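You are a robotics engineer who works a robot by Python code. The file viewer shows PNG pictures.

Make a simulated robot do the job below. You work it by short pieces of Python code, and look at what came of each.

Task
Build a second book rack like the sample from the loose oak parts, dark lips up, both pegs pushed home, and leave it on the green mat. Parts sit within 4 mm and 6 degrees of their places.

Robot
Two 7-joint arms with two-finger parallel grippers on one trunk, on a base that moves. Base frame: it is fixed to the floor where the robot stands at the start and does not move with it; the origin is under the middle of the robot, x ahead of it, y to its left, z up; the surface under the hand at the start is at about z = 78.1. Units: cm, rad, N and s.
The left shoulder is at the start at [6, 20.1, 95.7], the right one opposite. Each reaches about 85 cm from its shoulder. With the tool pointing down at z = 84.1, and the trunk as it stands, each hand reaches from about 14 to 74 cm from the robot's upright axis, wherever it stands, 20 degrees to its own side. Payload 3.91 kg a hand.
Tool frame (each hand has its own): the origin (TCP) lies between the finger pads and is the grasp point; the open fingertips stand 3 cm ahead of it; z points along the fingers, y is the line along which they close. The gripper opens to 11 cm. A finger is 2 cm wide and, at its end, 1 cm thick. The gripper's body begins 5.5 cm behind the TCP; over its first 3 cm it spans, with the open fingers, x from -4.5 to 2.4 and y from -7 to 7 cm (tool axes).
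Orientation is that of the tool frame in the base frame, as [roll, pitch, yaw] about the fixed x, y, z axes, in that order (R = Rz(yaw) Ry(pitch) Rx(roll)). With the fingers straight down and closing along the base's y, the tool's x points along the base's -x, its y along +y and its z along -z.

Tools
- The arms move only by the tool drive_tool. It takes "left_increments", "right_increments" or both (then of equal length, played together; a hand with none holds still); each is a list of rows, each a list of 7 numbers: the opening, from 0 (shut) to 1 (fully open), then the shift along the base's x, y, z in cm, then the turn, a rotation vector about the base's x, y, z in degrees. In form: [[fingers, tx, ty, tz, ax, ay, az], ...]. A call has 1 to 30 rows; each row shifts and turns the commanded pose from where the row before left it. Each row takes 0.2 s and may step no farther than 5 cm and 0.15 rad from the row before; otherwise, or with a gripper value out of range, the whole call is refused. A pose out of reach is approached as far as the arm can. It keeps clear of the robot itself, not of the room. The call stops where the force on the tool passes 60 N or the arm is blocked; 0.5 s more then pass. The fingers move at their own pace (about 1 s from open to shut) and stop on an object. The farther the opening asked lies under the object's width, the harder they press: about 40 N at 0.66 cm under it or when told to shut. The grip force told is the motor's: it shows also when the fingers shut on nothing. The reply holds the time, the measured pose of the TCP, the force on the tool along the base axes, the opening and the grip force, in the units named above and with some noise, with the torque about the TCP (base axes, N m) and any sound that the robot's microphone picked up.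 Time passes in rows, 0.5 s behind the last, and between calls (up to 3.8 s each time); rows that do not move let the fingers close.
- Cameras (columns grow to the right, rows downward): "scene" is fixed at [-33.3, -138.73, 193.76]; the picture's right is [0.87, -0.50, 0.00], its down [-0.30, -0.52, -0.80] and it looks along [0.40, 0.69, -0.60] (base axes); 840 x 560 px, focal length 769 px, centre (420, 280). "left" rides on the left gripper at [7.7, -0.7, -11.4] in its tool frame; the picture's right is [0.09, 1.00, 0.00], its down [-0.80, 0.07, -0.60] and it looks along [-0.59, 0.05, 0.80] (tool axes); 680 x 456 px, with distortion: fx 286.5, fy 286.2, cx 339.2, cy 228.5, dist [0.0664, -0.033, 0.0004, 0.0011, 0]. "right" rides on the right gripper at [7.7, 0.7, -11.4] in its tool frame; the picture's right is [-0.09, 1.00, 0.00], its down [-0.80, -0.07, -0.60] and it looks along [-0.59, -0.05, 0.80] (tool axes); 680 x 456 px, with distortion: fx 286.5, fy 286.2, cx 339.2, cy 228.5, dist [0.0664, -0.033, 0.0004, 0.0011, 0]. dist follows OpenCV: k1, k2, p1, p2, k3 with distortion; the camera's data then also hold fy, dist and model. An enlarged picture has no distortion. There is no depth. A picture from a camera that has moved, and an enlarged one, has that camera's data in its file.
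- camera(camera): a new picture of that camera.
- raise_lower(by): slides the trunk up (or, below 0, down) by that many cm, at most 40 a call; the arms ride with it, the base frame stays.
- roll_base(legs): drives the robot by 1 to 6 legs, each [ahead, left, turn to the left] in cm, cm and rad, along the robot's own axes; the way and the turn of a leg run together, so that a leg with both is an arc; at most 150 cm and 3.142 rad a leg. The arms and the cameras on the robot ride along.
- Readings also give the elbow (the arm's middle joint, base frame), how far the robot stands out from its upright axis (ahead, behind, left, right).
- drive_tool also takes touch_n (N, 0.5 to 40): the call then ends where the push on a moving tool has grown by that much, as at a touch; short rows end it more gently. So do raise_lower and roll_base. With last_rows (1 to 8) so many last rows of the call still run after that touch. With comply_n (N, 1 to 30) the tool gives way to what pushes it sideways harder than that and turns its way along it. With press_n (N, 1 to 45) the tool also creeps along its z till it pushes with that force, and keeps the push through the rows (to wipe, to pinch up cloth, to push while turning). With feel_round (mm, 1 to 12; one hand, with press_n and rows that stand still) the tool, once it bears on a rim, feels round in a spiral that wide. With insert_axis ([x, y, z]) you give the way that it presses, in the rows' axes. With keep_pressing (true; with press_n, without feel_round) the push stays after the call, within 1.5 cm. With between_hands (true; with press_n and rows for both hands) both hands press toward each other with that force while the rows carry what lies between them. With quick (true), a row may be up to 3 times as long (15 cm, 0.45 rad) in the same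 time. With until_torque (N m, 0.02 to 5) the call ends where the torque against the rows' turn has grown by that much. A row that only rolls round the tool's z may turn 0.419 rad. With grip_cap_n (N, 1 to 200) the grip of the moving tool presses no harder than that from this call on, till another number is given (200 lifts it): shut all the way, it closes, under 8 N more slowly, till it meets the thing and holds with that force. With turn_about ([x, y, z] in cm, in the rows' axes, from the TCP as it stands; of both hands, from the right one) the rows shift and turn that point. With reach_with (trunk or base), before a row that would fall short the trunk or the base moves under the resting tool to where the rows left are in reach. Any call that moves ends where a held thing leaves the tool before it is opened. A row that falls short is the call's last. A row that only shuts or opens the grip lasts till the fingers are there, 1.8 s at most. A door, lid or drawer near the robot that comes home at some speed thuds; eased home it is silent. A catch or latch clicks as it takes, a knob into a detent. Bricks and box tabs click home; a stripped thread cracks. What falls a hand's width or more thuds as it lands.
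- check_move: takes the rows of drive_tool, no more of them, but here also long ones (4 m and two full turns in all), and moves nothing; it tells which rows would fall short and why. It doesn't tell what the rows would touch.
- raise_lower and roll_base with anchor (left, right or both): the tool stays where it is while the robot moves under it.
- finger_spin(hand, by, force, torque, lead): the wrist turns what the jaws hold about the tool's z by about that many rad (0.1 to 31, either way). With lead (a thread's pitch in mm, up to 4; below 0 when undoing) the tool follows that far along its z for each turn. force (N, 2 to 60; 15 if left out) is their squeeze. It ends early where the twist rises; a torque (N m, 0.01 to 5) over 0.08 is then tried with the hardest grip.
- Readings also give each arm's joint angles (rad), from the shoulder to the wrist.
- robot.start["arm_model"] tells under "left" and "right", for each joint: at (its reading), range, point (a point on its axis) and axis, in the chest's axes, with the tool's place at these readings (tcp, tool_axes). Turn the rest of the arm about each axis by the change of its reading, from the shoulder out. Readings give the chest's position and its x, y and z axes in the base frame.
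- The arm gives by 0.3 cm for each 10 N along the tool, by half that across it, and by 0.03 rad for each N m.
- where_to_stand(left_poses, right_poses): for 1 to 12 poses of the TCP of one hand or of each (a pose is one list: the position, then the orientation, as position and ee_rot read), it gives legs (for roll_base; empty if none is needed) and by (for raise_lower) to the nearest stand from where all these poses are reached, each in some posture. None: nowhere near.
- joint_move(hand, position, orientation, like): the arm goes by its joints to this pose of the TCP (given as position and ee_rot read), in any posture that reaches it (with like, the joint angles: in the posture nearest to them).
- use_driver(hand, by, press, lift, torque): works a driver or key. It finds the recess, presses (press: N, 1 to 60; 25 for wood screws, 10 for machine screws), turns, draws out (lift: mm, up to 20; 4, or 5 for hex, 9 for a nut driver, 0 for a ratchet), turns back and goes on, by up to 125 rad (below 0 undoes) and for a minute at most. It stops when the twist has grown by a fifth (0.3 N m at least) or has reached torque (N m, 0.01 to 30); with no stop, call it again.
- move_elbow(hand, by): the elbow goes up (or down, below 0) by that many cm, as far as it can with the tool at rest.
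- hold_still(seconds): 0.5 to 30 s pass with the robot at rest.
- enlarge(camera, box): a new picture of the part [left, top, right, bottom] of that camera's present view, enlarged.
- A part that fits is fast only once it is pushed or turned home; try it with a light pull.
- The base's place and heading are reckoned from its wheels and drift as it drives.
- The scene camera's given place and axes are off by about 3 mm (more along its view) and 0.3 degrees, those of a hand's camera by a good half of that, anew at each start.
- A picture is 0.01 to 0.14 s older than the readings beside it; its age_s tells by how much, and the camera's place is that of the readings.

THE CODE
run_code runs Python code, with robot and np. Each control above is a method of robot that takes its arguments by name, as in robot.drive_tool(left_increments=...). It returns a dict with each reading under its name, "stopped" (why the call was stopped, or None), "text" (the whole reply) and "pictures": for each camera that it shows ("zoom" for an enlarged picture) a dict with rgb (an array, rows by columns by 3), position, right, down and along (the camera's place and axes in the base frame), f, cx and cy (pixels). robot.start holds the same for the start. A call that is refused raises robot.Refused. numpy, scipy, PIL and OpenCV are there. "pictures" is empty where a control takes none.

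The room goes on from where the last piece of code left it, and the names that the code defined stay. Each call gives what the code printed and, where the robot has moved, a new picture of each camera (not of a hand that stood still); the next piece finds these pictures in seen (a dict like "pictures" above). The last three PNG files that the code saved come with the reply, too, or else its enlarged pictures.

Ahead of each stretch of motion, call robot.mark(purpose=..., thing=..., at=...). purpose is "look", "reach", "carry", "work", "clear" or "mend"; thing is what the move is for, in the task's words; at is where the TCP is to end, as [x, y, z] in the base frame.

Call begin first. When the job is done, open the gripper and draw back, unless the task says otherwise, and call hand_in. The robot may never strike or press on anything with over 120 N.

Request:
begin()

```text
The code runs in /workdir/runs/start0.
t: 0.0
left_position: [37.68, 1.67, 112.35]
left_ee_rot: [-3.141, -0.001, 3.141]
left_wrist_force: [0.1, 1.4, -0.4]
left_ft_torque: [0.01, 0.01, 0.0]
left_grip_width: 10.98
left_grasp_force: 0.1
left_joint angles: [-0.7, 0.379, 0.089, 1.279, -0.281, 1.731, 0.777]
left_elbow: [15.46, 23.39, 127.86]
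right_position: [41.55, -38.58, 106.58]
right_ee_rot: [3.14, -0.002, -3.14]
right_wrist_force: [0.2, 0.6, 0.5]
right_ft_torque: [-0.05, 0.02, -0.01]
right_grip_width: 10.99
right_grasp_force: 0.1
right_joint angles: [0.36, 0.143, 0.211, 1.354, -0.375, 1.59, -0.169]
right_elbow: [10.79, -33.18, 126.46]
trunk travel left (down, up): [-40.1, 18.9]
robot x, y, heading: [0.28, 0.44, -0.004]
stands out: [46.0, 28.7, 31.0, 45.6]
chest position: [0.17, -0.02, 95.71]
chest axes: [[1.0, 0.0, -0.0014], [0.0, 1.0, 0.0008], [0.0014, -0.0008, 1.0]]
at 0 s; pictures: scene, right, left
```

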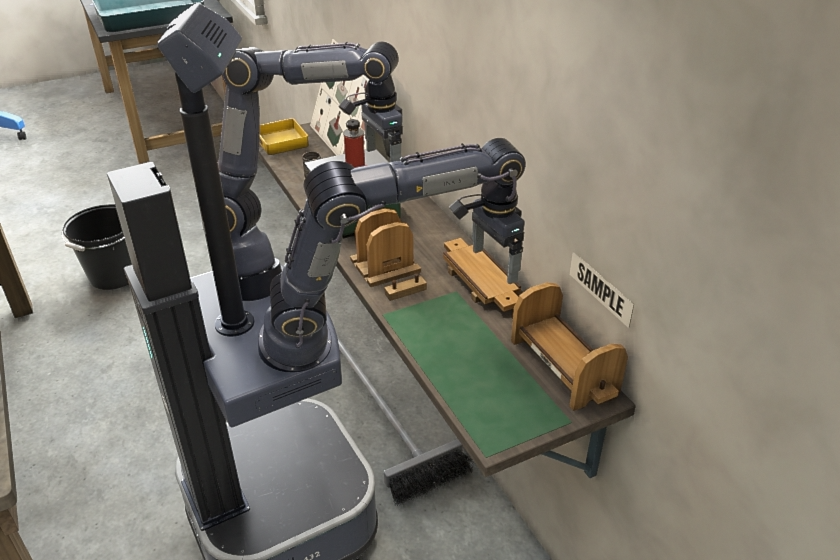

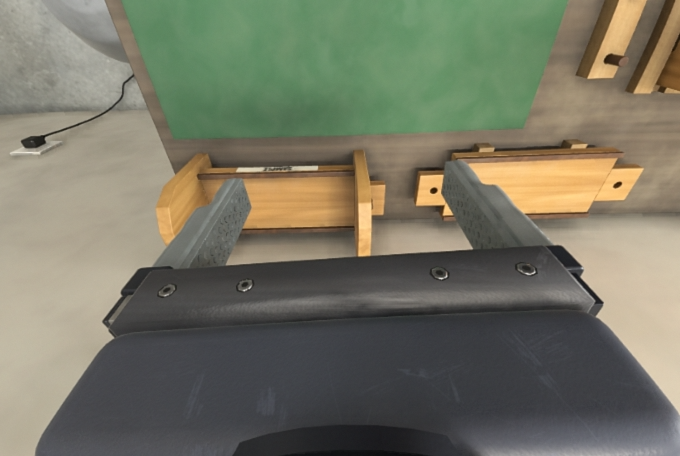

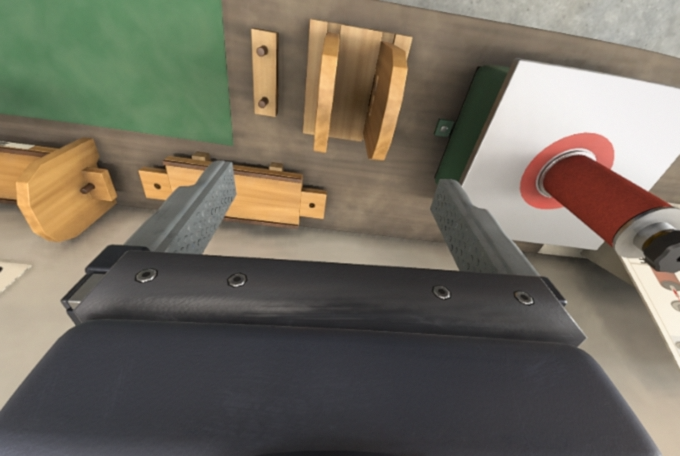

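```python
from PIL import Image
import cv2, json
print(robot.start.keys())
for k,v in robot.start['pictures'].items():
    print(k,{a:b for a,b in v.items() if a!='rgb'})
print(robot.start['arm_model'])
Z={}
def zoom(cam,box,name):
    r=robot.enlarge(camera=cam,box=box)
    p=r['pictures']['zoom']; Z[name]=p
    Image.fromarray(p['rgb']).save(name+'.png')
    print(name,p['rgb'].shape,{a:b for a,b in p.items() if a!='rgb'})
    return p
zoom('scene',[490,265,660,425],'s_sample')
zoom('scene',[330,190,460,310],'s_ends')
zoom('scene',[425,220,545,325],'s_shelf')
```

```text
dict_keys(['stopped', 'text', 't', 'left_position', 'left_ee_rot', 'left_wrist_force', 'left_ft_torque', 'left_grip_width', 'left_grasp_force', 'left_joint angles', 'left_elbow', 'right_position', 'right_ee_rot', 'right_wrist_force', 'right_ft_torque', 'right_grip_width', 'right_grasp_force', 'right_joint angles', 'right_elbow', 'trunk travel left (down, up)', 'robot x, y, heading', 'stands out', 'chest position', 'chest axes', 'pictures', 'arm_model'])
scene {'position': array([ -33.3 , -138.73,  193.76]), 'right': array([ 0.8667, -0.4988,  0.    ]), 'down': array([-0.2996, -0.5206, -0.7995]), 'along': array([ 0.3988,  0.6929, -0.6007]), 'f': 769.3, 'cx': 420.0, 'cy': 280.0, 'age_s': 0.072}
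right {'position': array([ 33.7 , -37.89, 118.07]), 'right': array([0.0875, 0.9961, 0.002 ]), 'down': array([ 0.801 , -0.0715,  0.5944]), 'along': array([ 0.5923, -0.0503, -0.8042]), 'f': 286.5, 'cx': 339.2, 'cy': 228.5, 'fy': 286.2, 'dist': array([ 0.0664, -0.033 ,  0.0004,  0.0011,  0.    ]), 'model': 'radial', 'age_s': 0.079}
left {'position': array([ 30.  ,   1.06, 123.85]), 'right': array([-0.0881,  0.9961,  0.0023]), 'down': array([0.8019, 0.0696, 0.5933]), 'along': array([ 0.5909,  0.0541, -0.805 ]), 'f': 286.5, 'cx': 339.2, 'cy': 228.5, 'fy': 286.2, 'dist': array([ 0.0664, -0.033 ,  0.0004,  0.0011,  0.    ]), 'model': 'radial', 'age_s': 0.088}
{'left': {'at': [-0.70005, 0.37821, 0.08901, 1.2802, -0.28152, 1.73189, 0.77597], 'range': [[-2.25147, 2.25147], [-1.46608, 2.05949], [-2.56563, 2.56563], [0.03491, 2.6529], [-2.86234, 2.86234], [-2.00713, 2.00713], [-3.00197, 3.00197]], 'point': [[5.88, 14.68, -15.1], [5.86, 20.22, 0.01], [8.71, 21.19, 9.7], [15.36, 23.46, 32.29], [22.39, 16.56, 33.91], [37.33, 1.89, 37.36], [37.34, 1.88, 30.36]], 'axis': [[-0.0013, 0.3436, 0.9391], [0.6447, 0.7182, -0.2619], [-0.281, -0.0959, -0.9549], [0.7053, 0.6541, -0.2733], [-0.7041, 0.6913, -0.1624], [0.7006, 0.7136, 0.0008], [-0.0019, 0.0008, 1.0]], 'slides': [False, False, False, False, False, False, False], 'tcp': [37.37, 1.87, 16.86], 'tool_axes': [[-1.0, 0.0002, -0.0019], [0.0002, 1.0, -0.0008], [0.0019, -0.0008, -1.0]]}, 'right': {'at': [0.35954, 0.14399, 0.21084, 1.35385, -0.37542, 1.58965, -0.16965], 'range': [[-2.25147, 2.25147], [-1.46608, 2.05949], [-2.56563, 2.56563], [0.03491, 2.6529], [-2.86234, 2.86234], [-2.00713, 2.00713], [-3.00197, 3.00197]], 'point': [[5.88, -14.56, -15.08], [5.86, -20.07, 0.05], [7.21, -23.98, 9.3], [10.36, -33.11, 30.9], [20.2, -34.8, 31.11],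 [41.1, -38.38, 31.55], [41.12, -38.39, 24.55]], 'axis': [[0.0013, 0.3422, -0.9397], [0.3514, 0.8796, 0.3208], [0.133, -0.3861, 0.9128], [0.1496, 0.9183, 0.3666], [0.9854, -0.1689, 0.0209], [0.1689, 0.9856, -0.0001], [0.002, -0.0004, -1.0]], 'slides': [False, False, False, False, False, False, False], 'tcp': [41.14, -38.39, 11.05], 'tool_axes': [[-1.0, 0.0, -0.002], [0.0, 1.0, -0.0004], [0.002, -0.0004, -1.0]]}}
s_sample (560, 840, 3) {'position': array([ -33.3 , -138.73,  193.76]), 'right': array([ 0.8667, -0.4988,  0.    ]), 'down': array([-0.2996, -0.5206, -0.7995]), 'along': array([ 0.3988,  0.6929, -0.6007]), 'f': 2692.5, 'cx': -122.5, 'cy': 52.5, 'age_s': 0.072}
s_ends (560, 840, 3) {'position': array([ -33.3 , -138.73,  193.76]), 'right': array([ 0.8667, -0.4988,  0.    ]), 'down': array([-0.2996, -0.5206, -0.7995]), 'along': array([ 0.3988,  0.6929, -0.6007]), 'f': 3590.0, 'cx': 536.7, 'cy': 420.0, 'age_s': 0.072}
s_shelf (560, 840, 3) {'position': array([ -33.3 , -138.73,  193.76]), 'right': array([ 0.8667, -0.4988,  0.    ]), 'down': array([-0.2996, -0.5206, -0.7995]), 'along': array([ 0.3988,  0.6929, -0.6007]), 'f': 4102.9, 'cx': 73.3, 'cy': 320.0, 'age_s': 0.072}
at 0 s; pictures: s_sample.png, s_ends.png, s_shelf.png
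```

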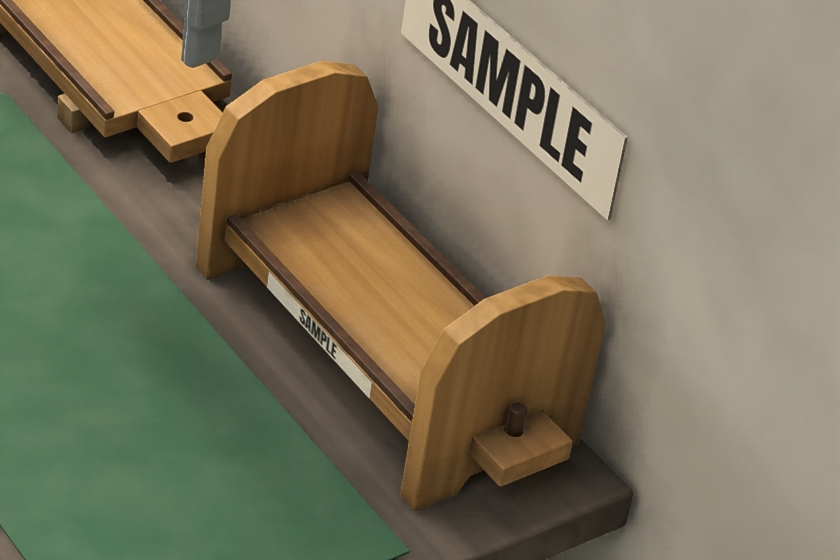

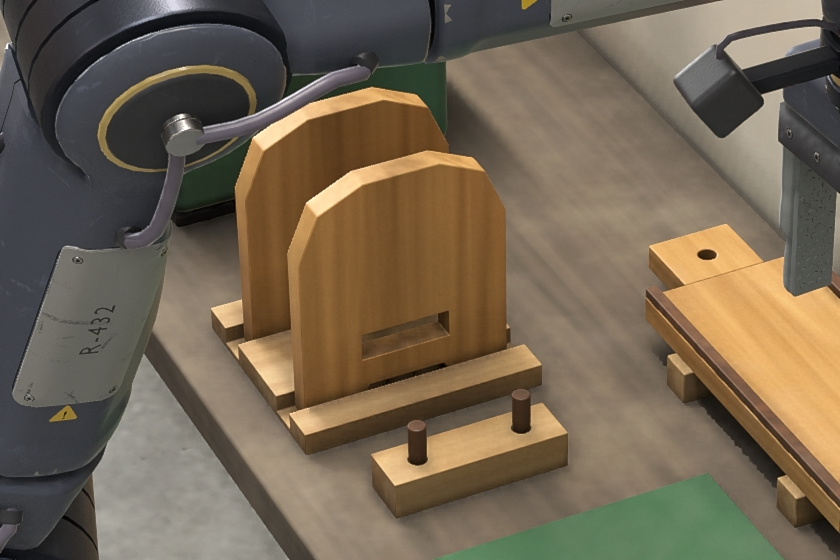

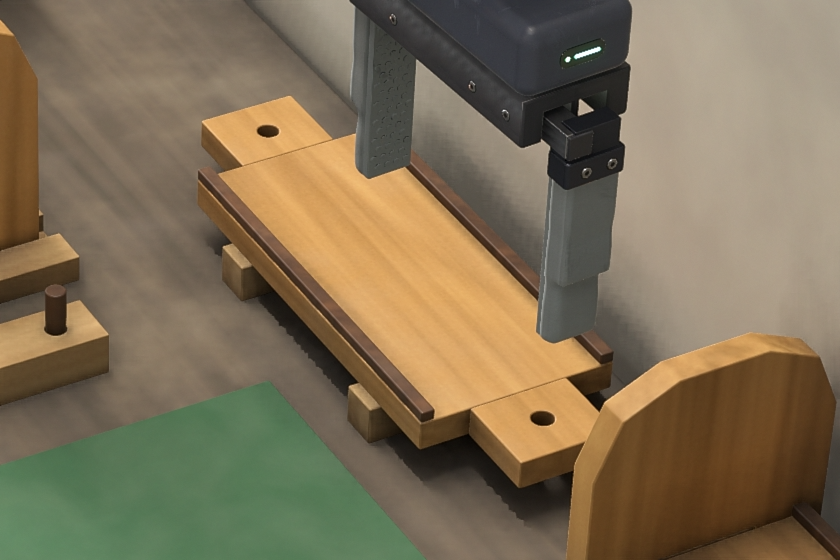

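```python
zoom('left',[230,5,440,170],'l_ends')
zoom('left',[125,135,340,245],'l_shelf')
zoom('left',[0,120,150,250],'l_sample')
```

```text
l_ends (455, 680, 3) {'position': array([ 30.  ,   1.06, 123.85]), 'right': array([-0.0881,  0.9961,  0.0023]), 'down': array([0.8019, 0.0696, 0.5933]), 'along': array([ 0.5909,  0.0541, -0.805 ]), 'f': 815.5, 'cx': 351.9, 'cy': 620.5, 'age_s': 0.088}
l_shelf (455, 680, 3) {'position': array([ 30.  ,   1.06, 123.85]), 'right': array([-0.0881,  0.9961,  0.0023]), 'down': array([0.8019, 0.0696, 0.5933]), 'along': array([ 0.5909,  0.0541, -0.805 ]), 'f': 927.4, 'cx': 677.3, 'cy': 351.4, 'age_s': 0.088}
l_sample (455, 680, 3) {'position': array([ 30.  ,   1.06, 123.85]), 'right': array([-0.0881,  0.9961,  0.0023]), 'down': array([0.8019, 0.0696, 0.5933]), 'along': array([ 0.5909,  0.0541, -0.805 ]), 'f': 1024.2, 'cx': 1241.9, 'cy': 380.1, 'age_s': 0.088}
at 0 s; pictures: l_ends.png, l_shelf.png, l_sample.png
```

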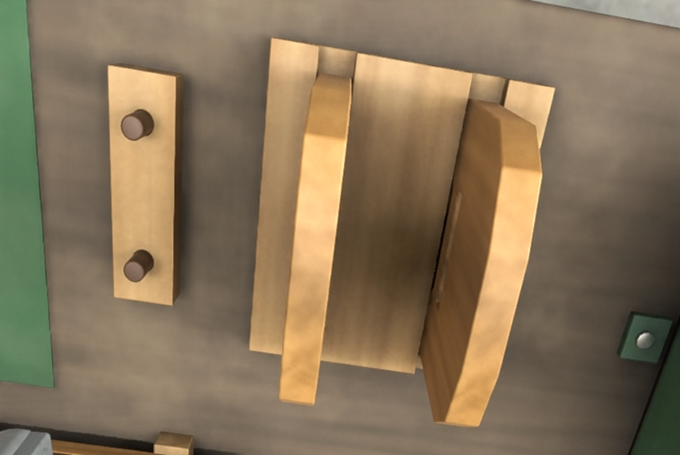

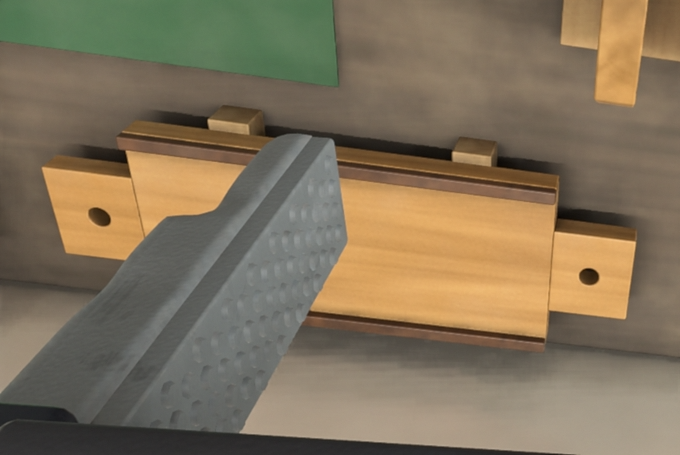

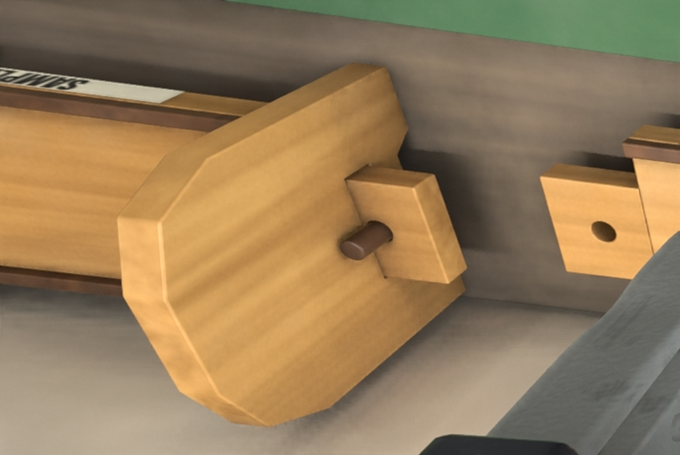

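```python
zoom('right',[140,125,400,275],'r_sample')
zoom('right',[400,120,660,240],'r_shelf')
zoom('right',[540,0,680,110],'r_pegs')
```

```text
r_sample (455, 680, 3) {'position': array([ 33.7 , -37.89, 118.07]), 'right': array([0.0875, 0.9961, 0.002 ]), 'down': array([ 0.801 , -0.0715,  0.5944]), 'along': array([ 0.5923, -0.0503, -0.8042]), 'f': 762.4, 'cx': 518.8, 'cy': 302.5, 'age_s': 0.079}
r_shelf (455, 680, 3) {'position': array([ 33.7 , -37.89, 118.07]), 'right': array([0.0875, 0.9961, 0.002 ]), 'down': array([ 0.801 , -0.0715,  0.5944]), 'along': array([ 0.5923, -0.0503, -0.8042]), 'f': 778.3, 'cx': -163.3, 'cy': 357.9, 'age_s': 0.079}
r_pegs (455, 680, 3) {'position': array([ 33.7 , -37.89, 118.07]), 'right': array([0.0875, 0.9961, 0.002 ]), 'down': array([ 0.801 , -0.0715,  0.5944]), 'along': array([ 0.5923, -0.0503, -0.8042]), 'f': 1140.0, 'cx': -702.5, 'cy': 911.8, 'age_s': 0.079}
at 0 s; pictures: r_sample.png, r_shelf.png, r_pegs.png
```

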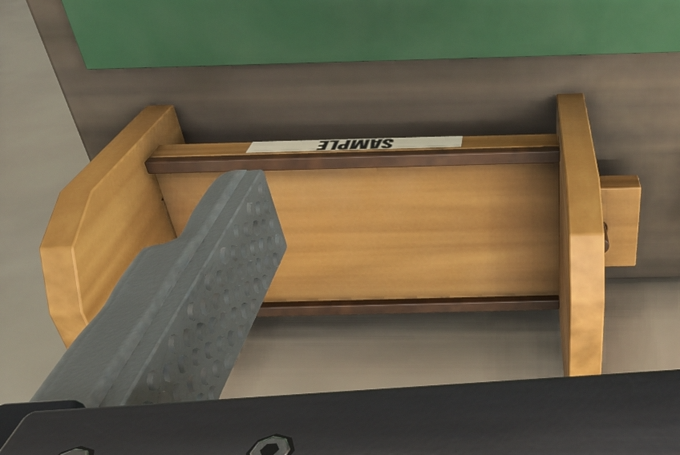

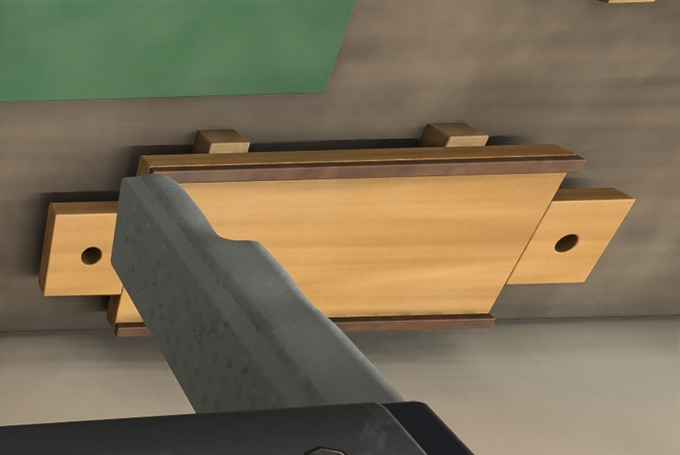

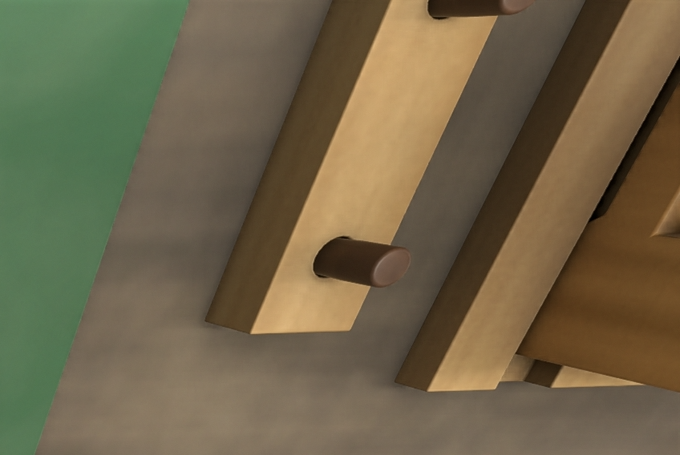

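```python
np.set_printoptions(precision=2,suppress=True,linewidth=160)
def ray(p,uv):
    if isinstance(p,str): p=Z[p]
    u,v=uv
    if 'dist' in p and p.get('dist') is not None:
        K=np.array([[p['f'],0,p['cx']],[0,p.get('fy',p['f']),p['cy']],[0,0,1]])
        x,y=cv2.undistortPoints(np.array([[[u,v]]],float),K,np.array(p['dist']))[0,0]
    else:
        x=(u-p['cx'])/p['f'];y=(v-p['cy'])/p.get('fy',p['f'])
    d=np.array(p['right'])*x+np.array(p['down'])*y+np.array(p['along'])
    return np.array(p['position'],float),d/np.linalg.norm(d)
def onz(p,uv,z):
    o,d=ray(p,uv); return o+d*(z-o[2])/d[2]
def onplane(p,uv,pt,n):
    o,d=ray(p,uv); n=np.array(n,float); return o+d*((np.array(pt)-o)@n)/(d@n)
def tri(*obs):
    A=np.zeros((3,3));b=np.zeros(3);R=[]
    for p,uv in obs:
        o,d=ray(p,uv);M=np.eye(3)-np.outer(d,d);A+=M;b+=M@o;R.append((o,M))
    x=np.linalg.solve(A,b)
    return x,np.array([np.linalg.norm(M@(x-o)) for o,M in R])
def proj(p,X):
    if isinstance(p,str): p=Z[p]
    X=np.atleast_2d(np.array(X,float))-p['position']
    x=X@p['right']/(X@p['along']);y=X@p['down']/(X@p['along'])
    if 'dist' in p and p.get('dist') is not None:
        k1,k2,p1,p2,k3=p['dist'];r2=x*x+y*y;s=1+k1*r2+k2*r2*r2
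        x,y=x*s+2*p1*x*y+p2*(r2+2*x*x),y*s+p1*(r2+2*y*y)+2*p2*x*y
    return np.c_[x*p['f']+p['cx'],y*p.get('fy',p['f'])+p['cy']]
T=lambda n,*o: print(n,*tri(*o))
T('holeL',('s_shelf',(268,131)),('l_shelf',(589,276)),('r_shelf',(566,243)))
T('holeR',('s_shelf',(542,418)),('l_shelf',(99,216)),('r_shelf',(91,256)))
T('holeL lr',('l_shelf',(589,276)),('r_shelf',(566,243)))
T('holeR lr',('l_shelf',(99,216)),('r_shelf',(91,256)))
T('tenL near top',('s_shelf',(202,122)),('l_shelf',(636,240)),('r_shelf',(635,198)))
T('tenL far top',('s_shelf',(290,96)),('l_shelf',(626,318)),('r_shelf',(585,282)))
T('tenR near top',('s_shelf',(521,461)),('l_shelf',(42,166)),('r_shelf',(53,213)))
T('tenR far top',('l_shelf',(66,253)),('r_shelf',(44,296)))
T('lip near L',('s_shelf',(198,170)),('l_shelf',(556,194)),('r_shelf',(585,160)))
T('lip near R',('s_shelf',(421,413)),('l_shelf',(117,138)))
T('lip far R',('s_shelf',(613,352)),('r_shelf',(116,337)))
T('lip far L',('l_shelf',(544,351)),('r_shelf',(491,328)))
T('mat',('s_shelf',(270,381)),('l_shelf',(338,86)),('r_shelf',(326,92)))
T('peg far top',('s_ends',(521,394)),('l_ends',(135,270)),('r_pegs',(392,266)))
T('peg near top',('s_ends',(416,425)),('l_ends',(134,126)))
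T('pegblock',('s_ends',(568,431)),('l_ends',(114,297)),('r_pegs',(251,333)))
T('pegblock',('s_ends',(543,403)),('l_ends',(172,305)),('r_pegs',(351,330)))
T('pegblock',('s_ends',(373,455)),('l_ends',(176,76)))
T('pegblock',('s_ends',(395,486)),('l_ends',(107,67)))
T('stand',('s_ends',(542,365)),('l_ends',(249,350)),('r_pegs',(428,391)))
T('stand',('s_ends',(305,434)),('l_ends',(272,38)))
```

```text
holeL [56.51 -1.27 81.75] [0.25 0.14 0.13]
holeR [ 55.05 -26.18  81.8 ] [0.23 0.13 0.1 ]
holeL lr [56.49 -1.24 81.56] [0.02 0.02]
holeR lr [ 54.95 -26.16  81.74] [0.02 0.02]
tenL near top [54.18  1.08 81.68] [0.27 0.17 0.12]
tenL far top [59.09  0.86 81.71] [0.25 0.16 0.1 ]
tenR near top [ 52.46 -28.27  81.77] [0.29 0.13 0.19]
tenR far top [ 57.28 -28.47  81.74] [0.02 0.02]
lip near L [51.52 -3.02 82.3 ] [0.2  0.12 0.11]
lip near R [ 50.34 -23.79  82.37] [0.11 0.11]
lip far R [ 60.18 -24.4   82.34] [0.18 0.18]
lip far L [61.27 -3.55 82.16] [0.05 0.05]
mat [ 48.45 -14.34  78.52] [0.22 0.15 0.08]
peg far top [40.63 -8.36 82.67] [0.19 0.17 0.09]
peg near top [34.65 -7.96 82.76] [0.14 0.14]
pegblock [42.53 -9.99 80.61] [0.19 0.14 0.1 ]
pegblock [42.7  -7.06 80.53] [0.17 0.15 0.04]
pegblock [32.84 -6.47 80.53] [0.17 0.17]
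pegblock [32.68 -9.43 80.58] [0.06 0.06]
stand [44.92 -3.16 79.73] [0.16 0.13 0.07]
stand [31.05 -2.32 79.87] [0.1 0.1]
at 0 s; pictures: none, as the robot has not moved
```

```python
zoom('scene',[345,215,445,285],'s_ends2')
zoom('scene',[560,340,650,415],'s_samp2')
zoom('left',[290,15,420,165],'l_ends2')
```

```text
s_ends2 (560, 840, 3) {'position': array([ -33.3 , -138.73,  193.76]), 'right': array([ 0.87, -0.5 ,  0.  ]), 'down': array([-0.3 , -0.52, -0.8 ]), 'along': array([ 0.4 ,  0.69, -0.6 ]), 'f': 6154.3, 'cx': 620.0, 'cy': 520.0, 'age_s': 0.072}
s_samp2 (560, 840, 3) {'position': array([ -33.3 , -138.73,  193.76]), 'right': array([ 0.87, -0.5 ,  0.  ]), 'down': array([-0.3 , -0.52, -0.8 ]), 'along': array([ 0.4 ,  0.69, -0.6 ]), 'f': 5744.1, 'cx': -961.3, 'cy': -448.0, 'age_s': 0.072}
l_ends2 (455, 680, 3) {'position': array([ 30.  ,   1.06, 123.85]), 'right': array([-0.09,  1.  ,  0.  ]), 'down': array([0.8 , 0.07, 0.59]), 'along': array([ 0.59,  0.05, -0.81]), 'f': 897.8, 'cx': 291.1, 'cy': 653.0, 'age_s': 0.088}
at 0 s; pictures: s_ends2.png, s_samp2.png, l_ends2.png
```

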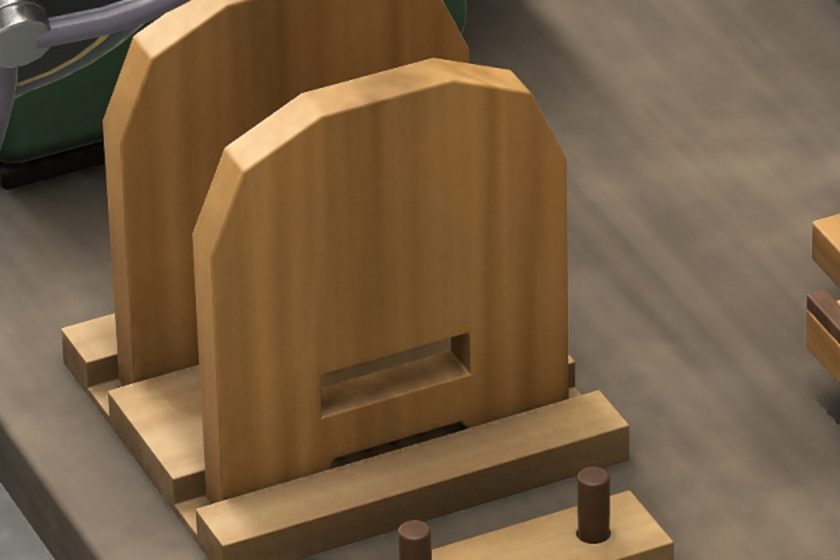

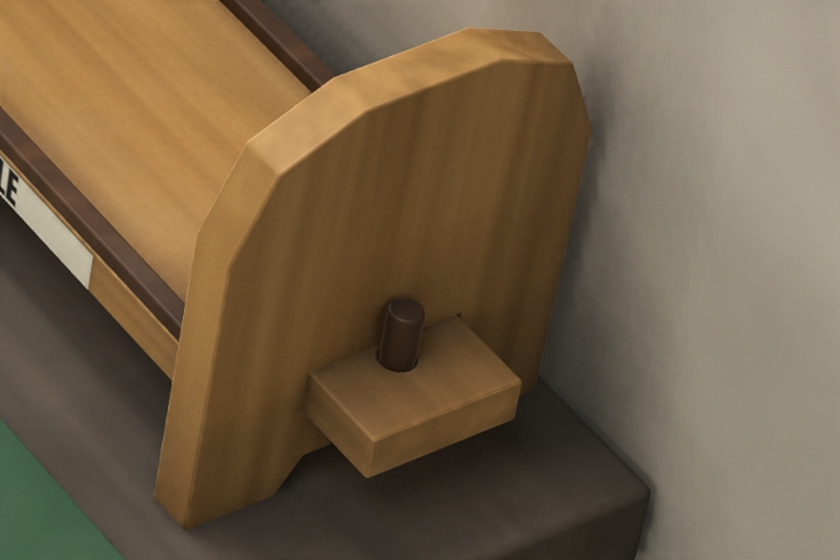

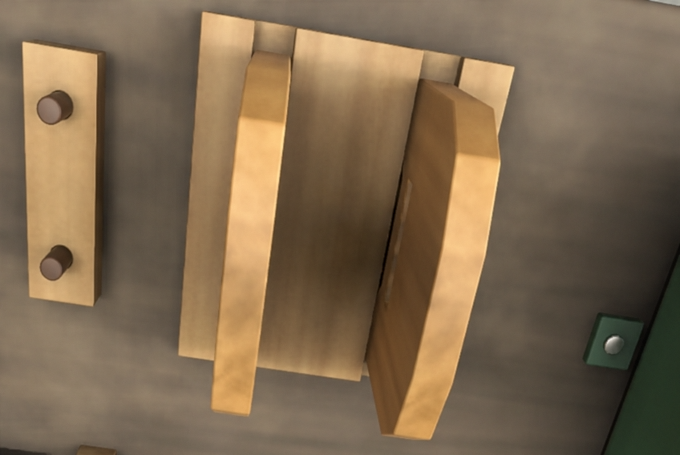

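```python
from scipy.optimize import least_squares
from scipy.spatial.transform import Rotation as Rot
OBS=[
[('s_shelf',(268,131)),('l_shelf',(589,276)),('r_shelf',(566,243))],
[('s_shelf',(542,418)),('l_shelf',(99,216)),('r_shelf',(91,256))],
[('s_shelf',(202,122)),('l_shelf',(636,240)),('r_shelf',(635,198))],
[('s_shelf',(290,96)),('l_shelf',(626,318)),('r_shelf',(585,282))],
[('s_shelf',(521,461)),('l_shelf',(42,166)),('r_shelf',(53,213))],
[('s_shelf',(198,170)),('l_shelf',(556,194)),('r_shelf',(585,160))],
[('s_shelf',(270,381)),('l_shelf',(338,86)),('r_shelf',(326,92))],
[('s_ends',(521,394)),('l_ends',(135,270)),('r_pegs',(392,266))],
[('s_ends',(416,425)),('l_ends',(134,126))],
[('s_ends',(568,431)),('l_ends',(114,297)),('r_pegs',(251,333))],
[('s_ends',(543,403)),('l_ends',(172,305)),('r_pegs',(351,330))],
[('s_ends',(395,486)),('l_ends',(107,67))],
[('s_ends',(542,365)),('l_ends',(249,350)),('r_pegs',(428,391))],
[('s_ends',(305,434)),('l_ends',(272,38))],
[('s_ends',(212,308)),('l_ends',(556,88))],
[('s_sample',(409,552)),('r_sample',(86,69))],
]
import copy
Z0={k:dict(v) for k,v in Z.items()}
def adj(p,c):
    R=Rot.from_rotvec(c[3:]).as_matrix(); q=dict(p)
    q['position']=p['position']+c[:3]
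    for a in('right','down','along'): q[a]=R@p[a]
    return q
idx={'s':0,'l':1,'r':2}
def res(x):
    C=x[:18].reshape(3,6);P=x[18:].reshape(-1,3);r=[]
    for i,ob in enumerate(OBS):
        for n,uv in ob: r+=list((proj(adj(Z0[n],C[idx[n[0]]]),P[i])[0]-uv)/1.0)
    r+=list(C[0,:3]/0.3)+list(C[0,3:]/0.004)
    for j in(1,2): r+=list(C[j,:3]/0.15)+list(C[j,3:]/0.0025)
    return np.array(r)
x0=np.r_[np.zeros(18),np.concatenate([tri(*o)[0] for o in OBS])]
s=least_squares(res,x0,x_scale=np.r_[np.tile([1,1,1,.01,.01,.01],3),np.ones(len(x0)-18)])
C=s.x[:18].reshape(3,6);print(C[:,:3],np.degrees(C[:,3:]));print(s.x[18:].reshape(-1,3));print(np.std(s.fun))
for k in Z: Z[k]=adj(Z0[k],C[idx[k[0]]])
CS=C[0].copy()
# panel A (right one), face toward -y
T('A top far',('s_ends2',(530,93)),('l_ends2',(212,409)))
T('A top far back',('s_ends2',(510,70)),('l_ends2',(251,413)))
T('A near sh',('s_ends2',(243,173)),('l_ends2',(237,117)))
T('A near sh back',('s_ends2',(224,149)),('l_ends2',(284,122)))
T('B near sh',('s_ends2',(150,57)),('l_ends2',(456,152)))
T('B near sh back',('s_ends2',(133,36)),('l_ends2',(500,159)))
T('B far sh',('s_ends',(429,105)),('l_ends2',(393,434)))
T('B far sh back',('s_ends',(418,94)),('l_ends2',(432,438)))
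T('sample tenon',('l_sample',(414,187)),('r_sample',(641,187)))
T('sample tenon',('l_sample',(449,283)),('r_sample',(636,265)))
T('sample sh',('l_sample',(161,222)),('r_sample',(603,234)),('s_sample',(225,108)))
T('sample sh',('l_sample',(118,217)),('r_sample',(570,234)),('s_sample',(237,121)))
T('sample foot',('l_sample',(347,64)),('r_sample',(556,95)),('s_sample',(207,279)))
for nm,uv in [('wall',('l_shelf',(600,348))),('wall',('r_shelf',(600,317))),('wall',('r_shelf',(50,331))),('wall',('s_sample',(632,492)))]: print(nm,onz(*uv,78.1))
sc=adj(robot.start['pictures']['scene'],CS)
for uv in[(384,313),(457,291),(572,422),(485,456),(487,471),(635,405),(340,256)]: print(uv,onz(sc,uv,78.3))
```

```text
[[ 0.09 -0.04 -0.12]
 [ 0.03  0.07 -0.01]
 [-0.05 -0.06  0.04]] [[-0.    0.14  0.02]
 [-0.   -0.02 -0.08]
 [-0.04 -0.04  0.05]]
[[ 56.5   -1.21  81.53]
 [ 55.03 -26.21  81.59]
 [ 54.17   1.16  81.45]
 [ 59.08   0.91  81.51]
 [ 52.44 -28.29  81.56]
 [ 51.51  -2.95  82.05]
 [ 48.42 -14.3   78.27]
 [ 40.61  -8.3   82.39]
 [ 34.59  -7.92  82.42]
 [ 42.5   -9.94  80.32]
 [ 42.67  -6.98  80.28]
 [ 32.62  -9.39  80.24]
 [ 44.9   -3.07  79.46]
 [ 30.99  -2.23  79.48]
 [ 31.76  10.74  79.4 ]
 [ 45.73 -62.06  78.08]]
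0.5379808786247655
A top far [42.85 -0.65 91.2 ] [0.04 0.04]
A top far back [42.93  0.81 91.17] [0.01 0.01]
A near sh [33.29 -0.19 91.2 ] [0.06 0.06]
A near sh back [33.35  1.27 91.19] [0.01 0.01]
B near sh [33.66  6.82 91.29] [0.04 0.04]
B near sh back [33.76  8.27 91.22] [0.01 0.01]
B far sh [43.25  6.25 91.36] [0.03 0.03]
B far sh back [43.39  7.79 91.17] [0.05 0.05]
sample tenon [ 52.92 -33.19  82.62] [0. 0.]
sample tenon [ 57.8  -33.43  82.66] [0.02 0.02]
sample sh [ 50.53 -35.9   90.77] [0.06 0.05 0.09]
sample sh [ 50.43 -37.29  90.77] [0.09 0.07 0.1 ]
sample foot [ 49.25 -37.31  78.32] [0.09 0.08 0.1 ]
wall [63.77 -0.57 78.1 ]
wall [64.16  6.68 78.1 ]
wall [ 62.24 -27.03  78.1 ]
wall [ 59.96 -64.91  78.1 ]
(384, 313) [ 29.12 -12.88  78.3 ]
(457, 291) [ 48.51 -14.33  78.3 ]
(572, 422) [ 45.69 -62.07  78.3 ]
(485, 456) [ 25.8 -60.6  78.3]
(487, 471) [ 24.13 -63.77  78.3 ]
(635, 405) [ 59.81 -64.86  78.3 ]
(340, 256) [30.08 13.49 78.3 ]
at 0 s; pictures: none, as the robot has not moved
```

```python
a=np.radians(-3.4);U=np.array([np.cos(a),np.sin(a),0]);V=np.array([-np.sin(a),np.cos(a),0]);W=np.array([0,0,1.])
B=np.array([U,V,W])
tb=lambda X:np.array(X)@B.T
fb=lambda X:np.array(X)@B
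print('pts',tb(s.x[18:].reshape(-1,3)))
for p in [[42.85,-.65,91.2],[42.93,.81,91.17],[33.29,-.19,91.2],[33.35,1.27,91.19],[33.66,6.82,91.29],[33.76,8.27,91.22],[43.25,6.25,91.36],[43.39,7.79,91.17],[52.92,-33.19,82.62],[57.8,-33.43,82.66],[50.53,-35.9,90.77],[50.43,-37.29,90.77],[49.25,-37.31,78.32]]: print(tb(p))
pA=np.array([38.07,-.42,91.2])
print('panel A face')
for uv in [(321,374),(470,332),(470,373),(322,418),(243,173),(323,117),(454,81),(530,93),(566,158),(212,257),(222,500),(568,398),(337,457),(461,422)]:
    print(uv,tb(onplane('s_ends2',uv,pA,V)))
# sample right end outer face
vin=tb([50.43,-37.29,90.77])[1]
for L in (21.0,):
  pS=fb([0,vin-L-1.5,0])
  print('sample',tb(pS))
  for uv in [(277,176),(365,111),(499,62),(571,62),(591,125),(229,269),(186,529),(275,494),(301,456),(535,388),(309,374),(459,315),(302,416)]:
    print(uv,tb(onplane('s_samp2',uv,pS,V)))
for uv in[(309,374),(459,315),(374,442),(521,380),(398,358),(377,358),(418,357)]: print('ten',uv,tb(onz('s_samp2',uv,82.62)))
c=onz('s_samp2',(398,358),82.62)
print('pegtop',tb(onplane('s_samp2',(405,311),c,V)),tb(onplane('s_samp2',(405,311),c,U)))
c=onz('s_samp2',(374,442),82.62);print('tenbot',tb(onplane('s_samp2',(368,478),c,V)))
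c=onz('l_sample',(379,233),82.62);print('l hole',tb(c),tb(onplane('l_sample',(353,249),c,V)))
print('shelf')
for uv in [(521,461),(470,407),(567,379),(421,425),(611,363),(243,165),(331,139),(202,122),(290,96),(530,418),(555,418)]: print(uv,tb(onz('s_shelf',uv,81.55)))
c=onz('s_shelf',(521,461),81.55);print(tb(onplane('s_shelf',(520,488),c,V)))
c=onz('s_shelf',(421,423),81.55);print(tb(c),tb(onplane('s_shelf',(420,449),c,V)),tb(onplane('s_shelf',(421,413),c,V)),tb(onplane('s_shelf',(434,410),c,V)))
for uv in [(208,119),(249,123),(452,152),(493,155)]: print('blk',tb(onz('l_shelf',uv,80.05)))
for uv in [(222,104),(262,109),(457,137),(497,141)]: print('blkb',tb(onz('l_shelf',uv,78.1)))
for uv in [(37,108),(68,108),(40,266),(69,266)]: print('peg',tb(onz('l_ends2',uv,82.4)))
for uv in [(578,478),(608,478)]: print('peg',tb(onz('s_ends2',uv,82.4)))
lc=adj(robot.start['pictures']['left'],C[1])
for uv in[(384,313),(457,291),(572,422),(485,456),(487,471),(635,405),(340,256)]: print(uv,tb(onz(sc,uv,78.2)))
zoom('scene',[280,100,440,250],'s_left')
zoom('left',[420,40,680,280],'l_box')
```

```text
pts [[ 56.48   2.15  81.53]
 [ 56.48 -22.9   81.59]
 [ 54.01   4.37  81.45]
 [ 58.92   4.42  81.51]
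 [ 54.03 -25.13  81.56]
 [ 51.59   0.11  82.05]
 [ 49.19 -11.4   78.27]
 [ 41.03  -5.88  82.39]
 [ 35.    -5.85  82.42]
 [ 43.02  -7.4   80.32]
 [ 43.01  -4.44  80.28]
 [ 33.12  -7.44  80.24]
 [ 45.    -0.4   79.46]
 [ 31.07  -0.39  79.48]
 [ 31.06  12.6   79.4 ]
 [ 49.33 -59.24  78.08]]
[42.81  1.89 91.2 ]
[42.81  3.35 91.17]
[33.24  1.78 91.2 ]
[33.22  3.25 91.19]
[33.2   8.8  91.29]
[33.21 10.26 91.22]
[42.8   8.8  91.36]
[42.85 10.35 91.17]
[ 54.8  -29.99  82.62]
[ 59.68 -29.94  82.66]
[ 52.57 -32.84  90.77]
[ 52.55 -34.23  90.77]
[ 51.38 -34.32  78.32]
panel A face
(321, 374) [35.49  1.84 83.04]
(470, 332) [40.57  1.84 83.01]
(470, 373) [40.54  1.84 81.45]
(322, 418) [35.46  1.84 81.37]
(243, 173) [33.21  1.84 91.17]
(323, 117) [35.87  1.84 92.38]
(454, 81) [40.21  1.84 92.4 ]
(530, 93) [42.75  1.84 91.23]
(566, 158) [43.95  1.84 88.5 ]
(212, 257) [32.07  1.84 88.47]
(222, 500) [32.    1.84 79.35]
(568, 398) [43.94  1.84 79.38]
(337, 457) [35.92  1.84 79.71]
(461, 422) [40.2   1.84 79.66]
sample [ -0.   -56.73   0.  ]
(277, 176) [ 52.59 -56.73  90.73]
(365, 111) [ 55.2  -56.73  91.94]
(499, 62) [ 59.55 -56.73  91.9 ]
(571, 62) [ 62.12 -56.73  90.86]
(591, 125) [ 63.34 -56.73  88.08]
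(229, 269) [ 51.5  -56.73  87.87]
(186, 529) [ 51.53 -56.73  78.05]
(275, 494) [ 54.5  -56.73  78.02]
(301, 456) [ 55.19 -56.73  79.19]
(535, 388) [ 63.39 -56.73  78.1 ]
(309, 374) [ 54.94 -56.73  82.45]
(459, 315) [ 59.96 -56.73  82.45]
(302, 416) [ 54.96 -56.73  80.84]
ten (309, 374) [ 54.82 -56.86  82.62]
ten (459, 315) [ 59.83 -56.86  82.62]
ten (374, 442) [ 54.83 -59.7   82.62]
ten (521, 380) [ 59.78 -59.6   82.62]
ten (398, 358) [ 57.33 -57.45  82.62]
ten (377, 358) [ 56.83 -57.19  82.62]
ten (418, 357) [ 57.84 -57.66  82.62]
pegtop [ 57.25 -57.45  84.42] [ 57.33 -57.37  84.32]
tenbot [ 54.87 -59.7   81.24]
l hole [ 57.42 -32.3   82.62] [ 57.33 -32.3   84.26]
shelf
(521, 461) [ 54.1  -25.05  81.55]
(470, 407) [ 54.07 -20.8   81.55]
(567, 379) [ 58.97 -21.01  81.55]
(421, 425) [ 51.49 -20.94  81.55]
(611, 363) [ 61.35 -20.89  81.55]
(243, 165) [54.01  0.15 81.55]
(331, 139) [58.84  0.17 81.55]
(202, 122) [53.97  4.25 81.55]
(290, 96) [58.88  4.32 81.55]
(530, 418) [ 56.03 -22.66  81.55]
(555, 418) [ 57.01 -23.15  81.55]
[ 54.16 -25.05  80.01]
[ 51.56 -20.81  81.55] [ 51.59 -20.81  80.07] [ 51.53 -20.81  82.12] [ 52.19 -20.81  82.05]
blk [ 51.06 -17.34  80.05]
blk [ 50.98 -15.36  80.05]
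blk [51.09 -5.4  80.05]
blk [50.95 -3.34 80.05]
blkb [ 51.07 -17.41  78.1 ]
blkb [ 51.05 -15.42  78.1 ]
blkb [51.14 -5.51 78.1 ]
blkb [51.06 -3.43 78.1 ]
peg [35.06 -6.41 82.4 ]
peg [34.88 -5.19 82.4 ]
peg [41.02 -6.4  82.4 ]
peg [40.83 -5.15 82.4 ]
peg [40.57 -5.78 82.4 ]
peg [41.38 -6.18 82.4 ]
(384, 313) [ 29.88 -11.02  78.2 ]
(457, 291) [ 49.34 -11.31  78.2 ]
(572, 422) [ 49.36 -59.19  78.2 ]
(485, 456) [ 29.39 -58.89  78.2 ]
(487, 471) [ 27.91 -62.16  78.2 ]
(635, 405) [ 63.63 -61.13  78.2 ]
(340, 256) [29.27 15.39 78.2 ]
s_left (560, 840, 3) {'position': array([ -33.3 , -138.73,  193.76]), 'right': array([ 0.87, -0.5 ,  0.  ]), 'down': array([-0.3 , -0.52, -0.8 ]), 'along': array([ 0.4 ,  0.69, -0.6 ]), 'f': 2872.0, 'cx': 644.0, 'cy': 672.0, 'age_s': 0.072}
l_box (455, 680, 3) {'position': array([ 30.  ,   1.06, 123.85]), 'right': array([-0.09,  1.  ,  0.  ]), 'down': array([0.8 , 0.07, 0.59]), 'along': array([ 0.59,  0.05, -0.81]), 'f': 550.2, 'cx': 12.8, 'cy': 357.2, 'age_s': 0.088}
at 0 s; pictures: s_left.png, l_box.png
```

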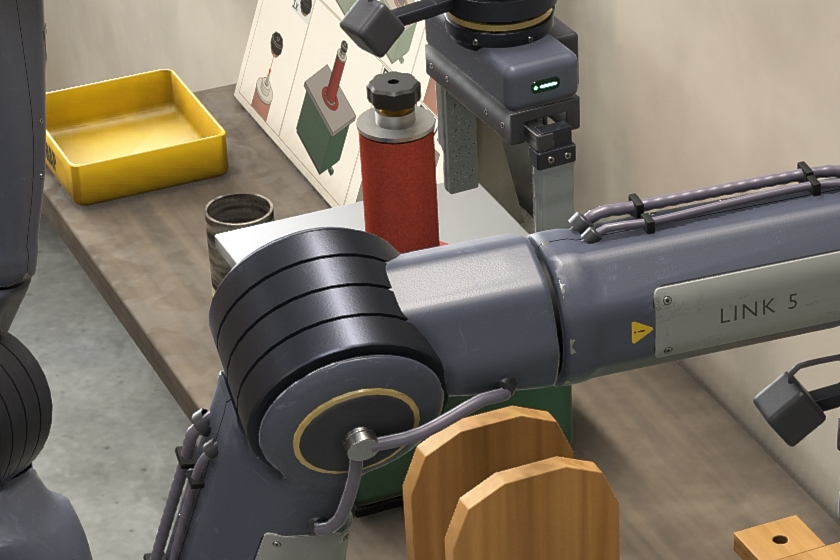

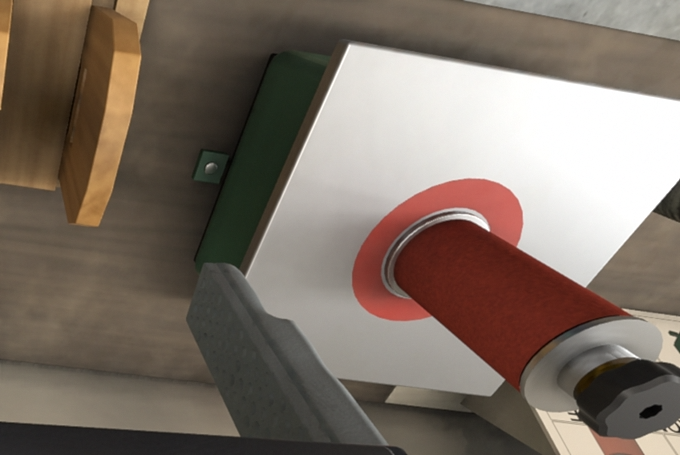

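```python
def zoom(cam,box,name,save=True):
    r=robot.enlarge(camera=cam,box=[float(b) for b in box])
    p=r['pictures']['zoom']; Z0[name]=dict(p)
    if cam=='scene': p=adj(p,CS)
    Z[name]=p
    if save: Image.fromarray(p['rgb']).save(name+'.png')
    return p
zoom('scene',[430,160,570,295],'s_grip')
zoom('scene',[550,245,660,335],'s_sign')
zoom('left',[0,230,110,310],'l_sign');
```

```text
at 0 s; pictures: s_grip.png, s_sign.png, l_sign.png
```

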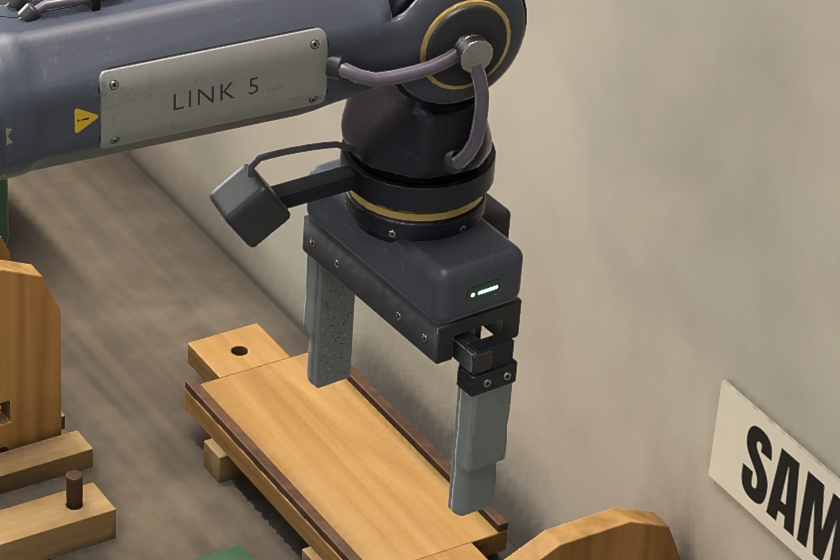

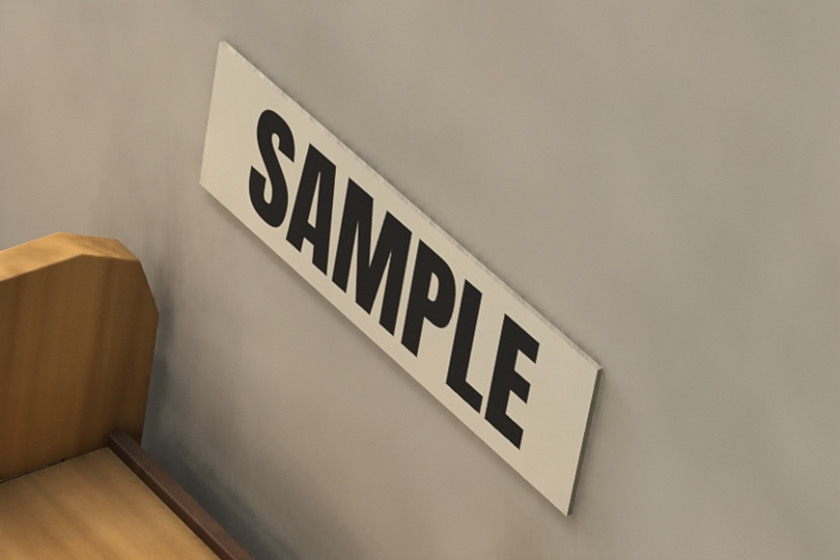

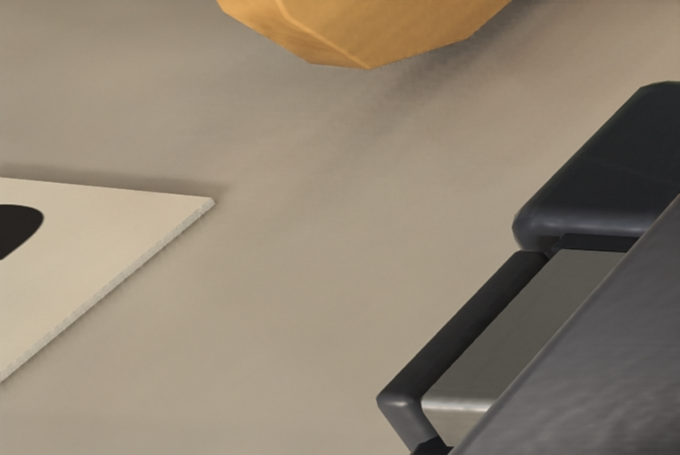

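```python
Z['l_sign']=adj(Z0['l_sign'],C[1])
x,e=tri(('s_sign',(199,183)),('l_sign',(212,197)));print(tb(x),e)
P=np.array(robot.start['right_position'])
for nm,uv,x in [('body lo near',(438,362),-2.4),('body lo far',(304,252),-2.4),('body up',(440,327),-2.4),('carrier',(473,396),-1.2),('carrier',(471,372),-2.0),('fing',(466,469),-1),('tip',(458,516),-1),('tip in',(449,506),-1),('cover',(443,283),-2.3)]:
    print(nm,onplane('s_grip',uv,P+[x,0,0],[1,0,0])-P)
for nm,uv,y in [('body far',(519,338),-7),('cam',(252,247),-1.0),('cam',(290,216),-1),('cam',(209,198),2.4),('cam',(245,164),2.4),('motor',(510,205),-2.5),('ring',(494,180),-2)]:
    print(nm,onplane('s_grip',uv,P+[0,y,0],[0,1,0])-P)

def frame(x,z):
    # tool axes given in bench frame -> rotation in base
    x=np.array(x,float);z=np.array(z,float);z/=np.linalg.norm(z);x-=z*(x@z);x/=np.linalg.norm(x)
    return Rot.from_matrix(B.T@np.c_[x,np.cross(z,x),z])
rb=lambda ax,deg:Rot.from_rotvec(np.radians(deg)*np.array(ax))
R0=frame([-1,0,0],[0,0,-1])
RcamL=frame([0,1,0],[0,0,-1]) # camera on +v side
RcamR=frame([0,-1,0],[0,0,-1])
cur={h:[np.array(robot.start[h+'_position'],float),Rot.from_euler('xyz',robot.start[h+'_ee_rot']),1.0] for h in('left','right')}
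def chk(h,poses):
    p,R,g=cur[h];rows=[]
    for q,S in poses:
        q=fb(q);rows.append([g,*(q-p),*np.degrees((S*R.inv()).as_rotvec())]);p,R=q,S
    return rows
def check(**k):
    r=robot.check_move(**{h+'_increments':[list(map(float,x)) for x in chk(h,v)] for h,v in k.items()});print(r['text']);return r
for Rs in(RcamL,RcamR):
  check(left=[([46,20,116],Rs),([46,20,116],Rs),([46,20,116],Rs),([46,20,116],Rs),([52,-8,100],Rs),([56.4,-8,82],Rs),([54,-8,90],Rs),([39.4,-22,84],Rs)],
      right=[([40,-20,104],R0),([38,2.6,100],R0),([38,2.6,89],R0),([38,-20,97],R0),([39.4,-40,89],R0),([39.4,-40,89],R0),([39.4,-40,89],R0),([39.4,-40,89],R0)])
```

```text
[ 63.83 -34.82  94.04] [0.02 0.02]
body lo near [-2.4  -5.54  5.68]
body lo far [-2.4   5.47  5.43]
body up [-2.4  -5.49  7.54]
carrier [-1.2  -6.74  4.12]
carrier [-2.   -7.47  6.15]
fing [-1.   -6.44 -0.24]
tip [-1.   -6.14 -3.15]
tip in [-1.   -5.4  -3.05]
cover [-2.3  -5.33  9.76]
body far [ 0.91 -7.    6.71]
cam [-9.6  -1.   11.58]
cam [-7.66 -1.   12.57]
cam [-9.74  2.4  12.33]
cam [-7.89  2.4  13.52]
motor [ 3.31 -2.5  10.54]
ring [ 2.67 -2.   11.79]
every row is in reach
every row is in reach
at 0 s; pictures: scene
```

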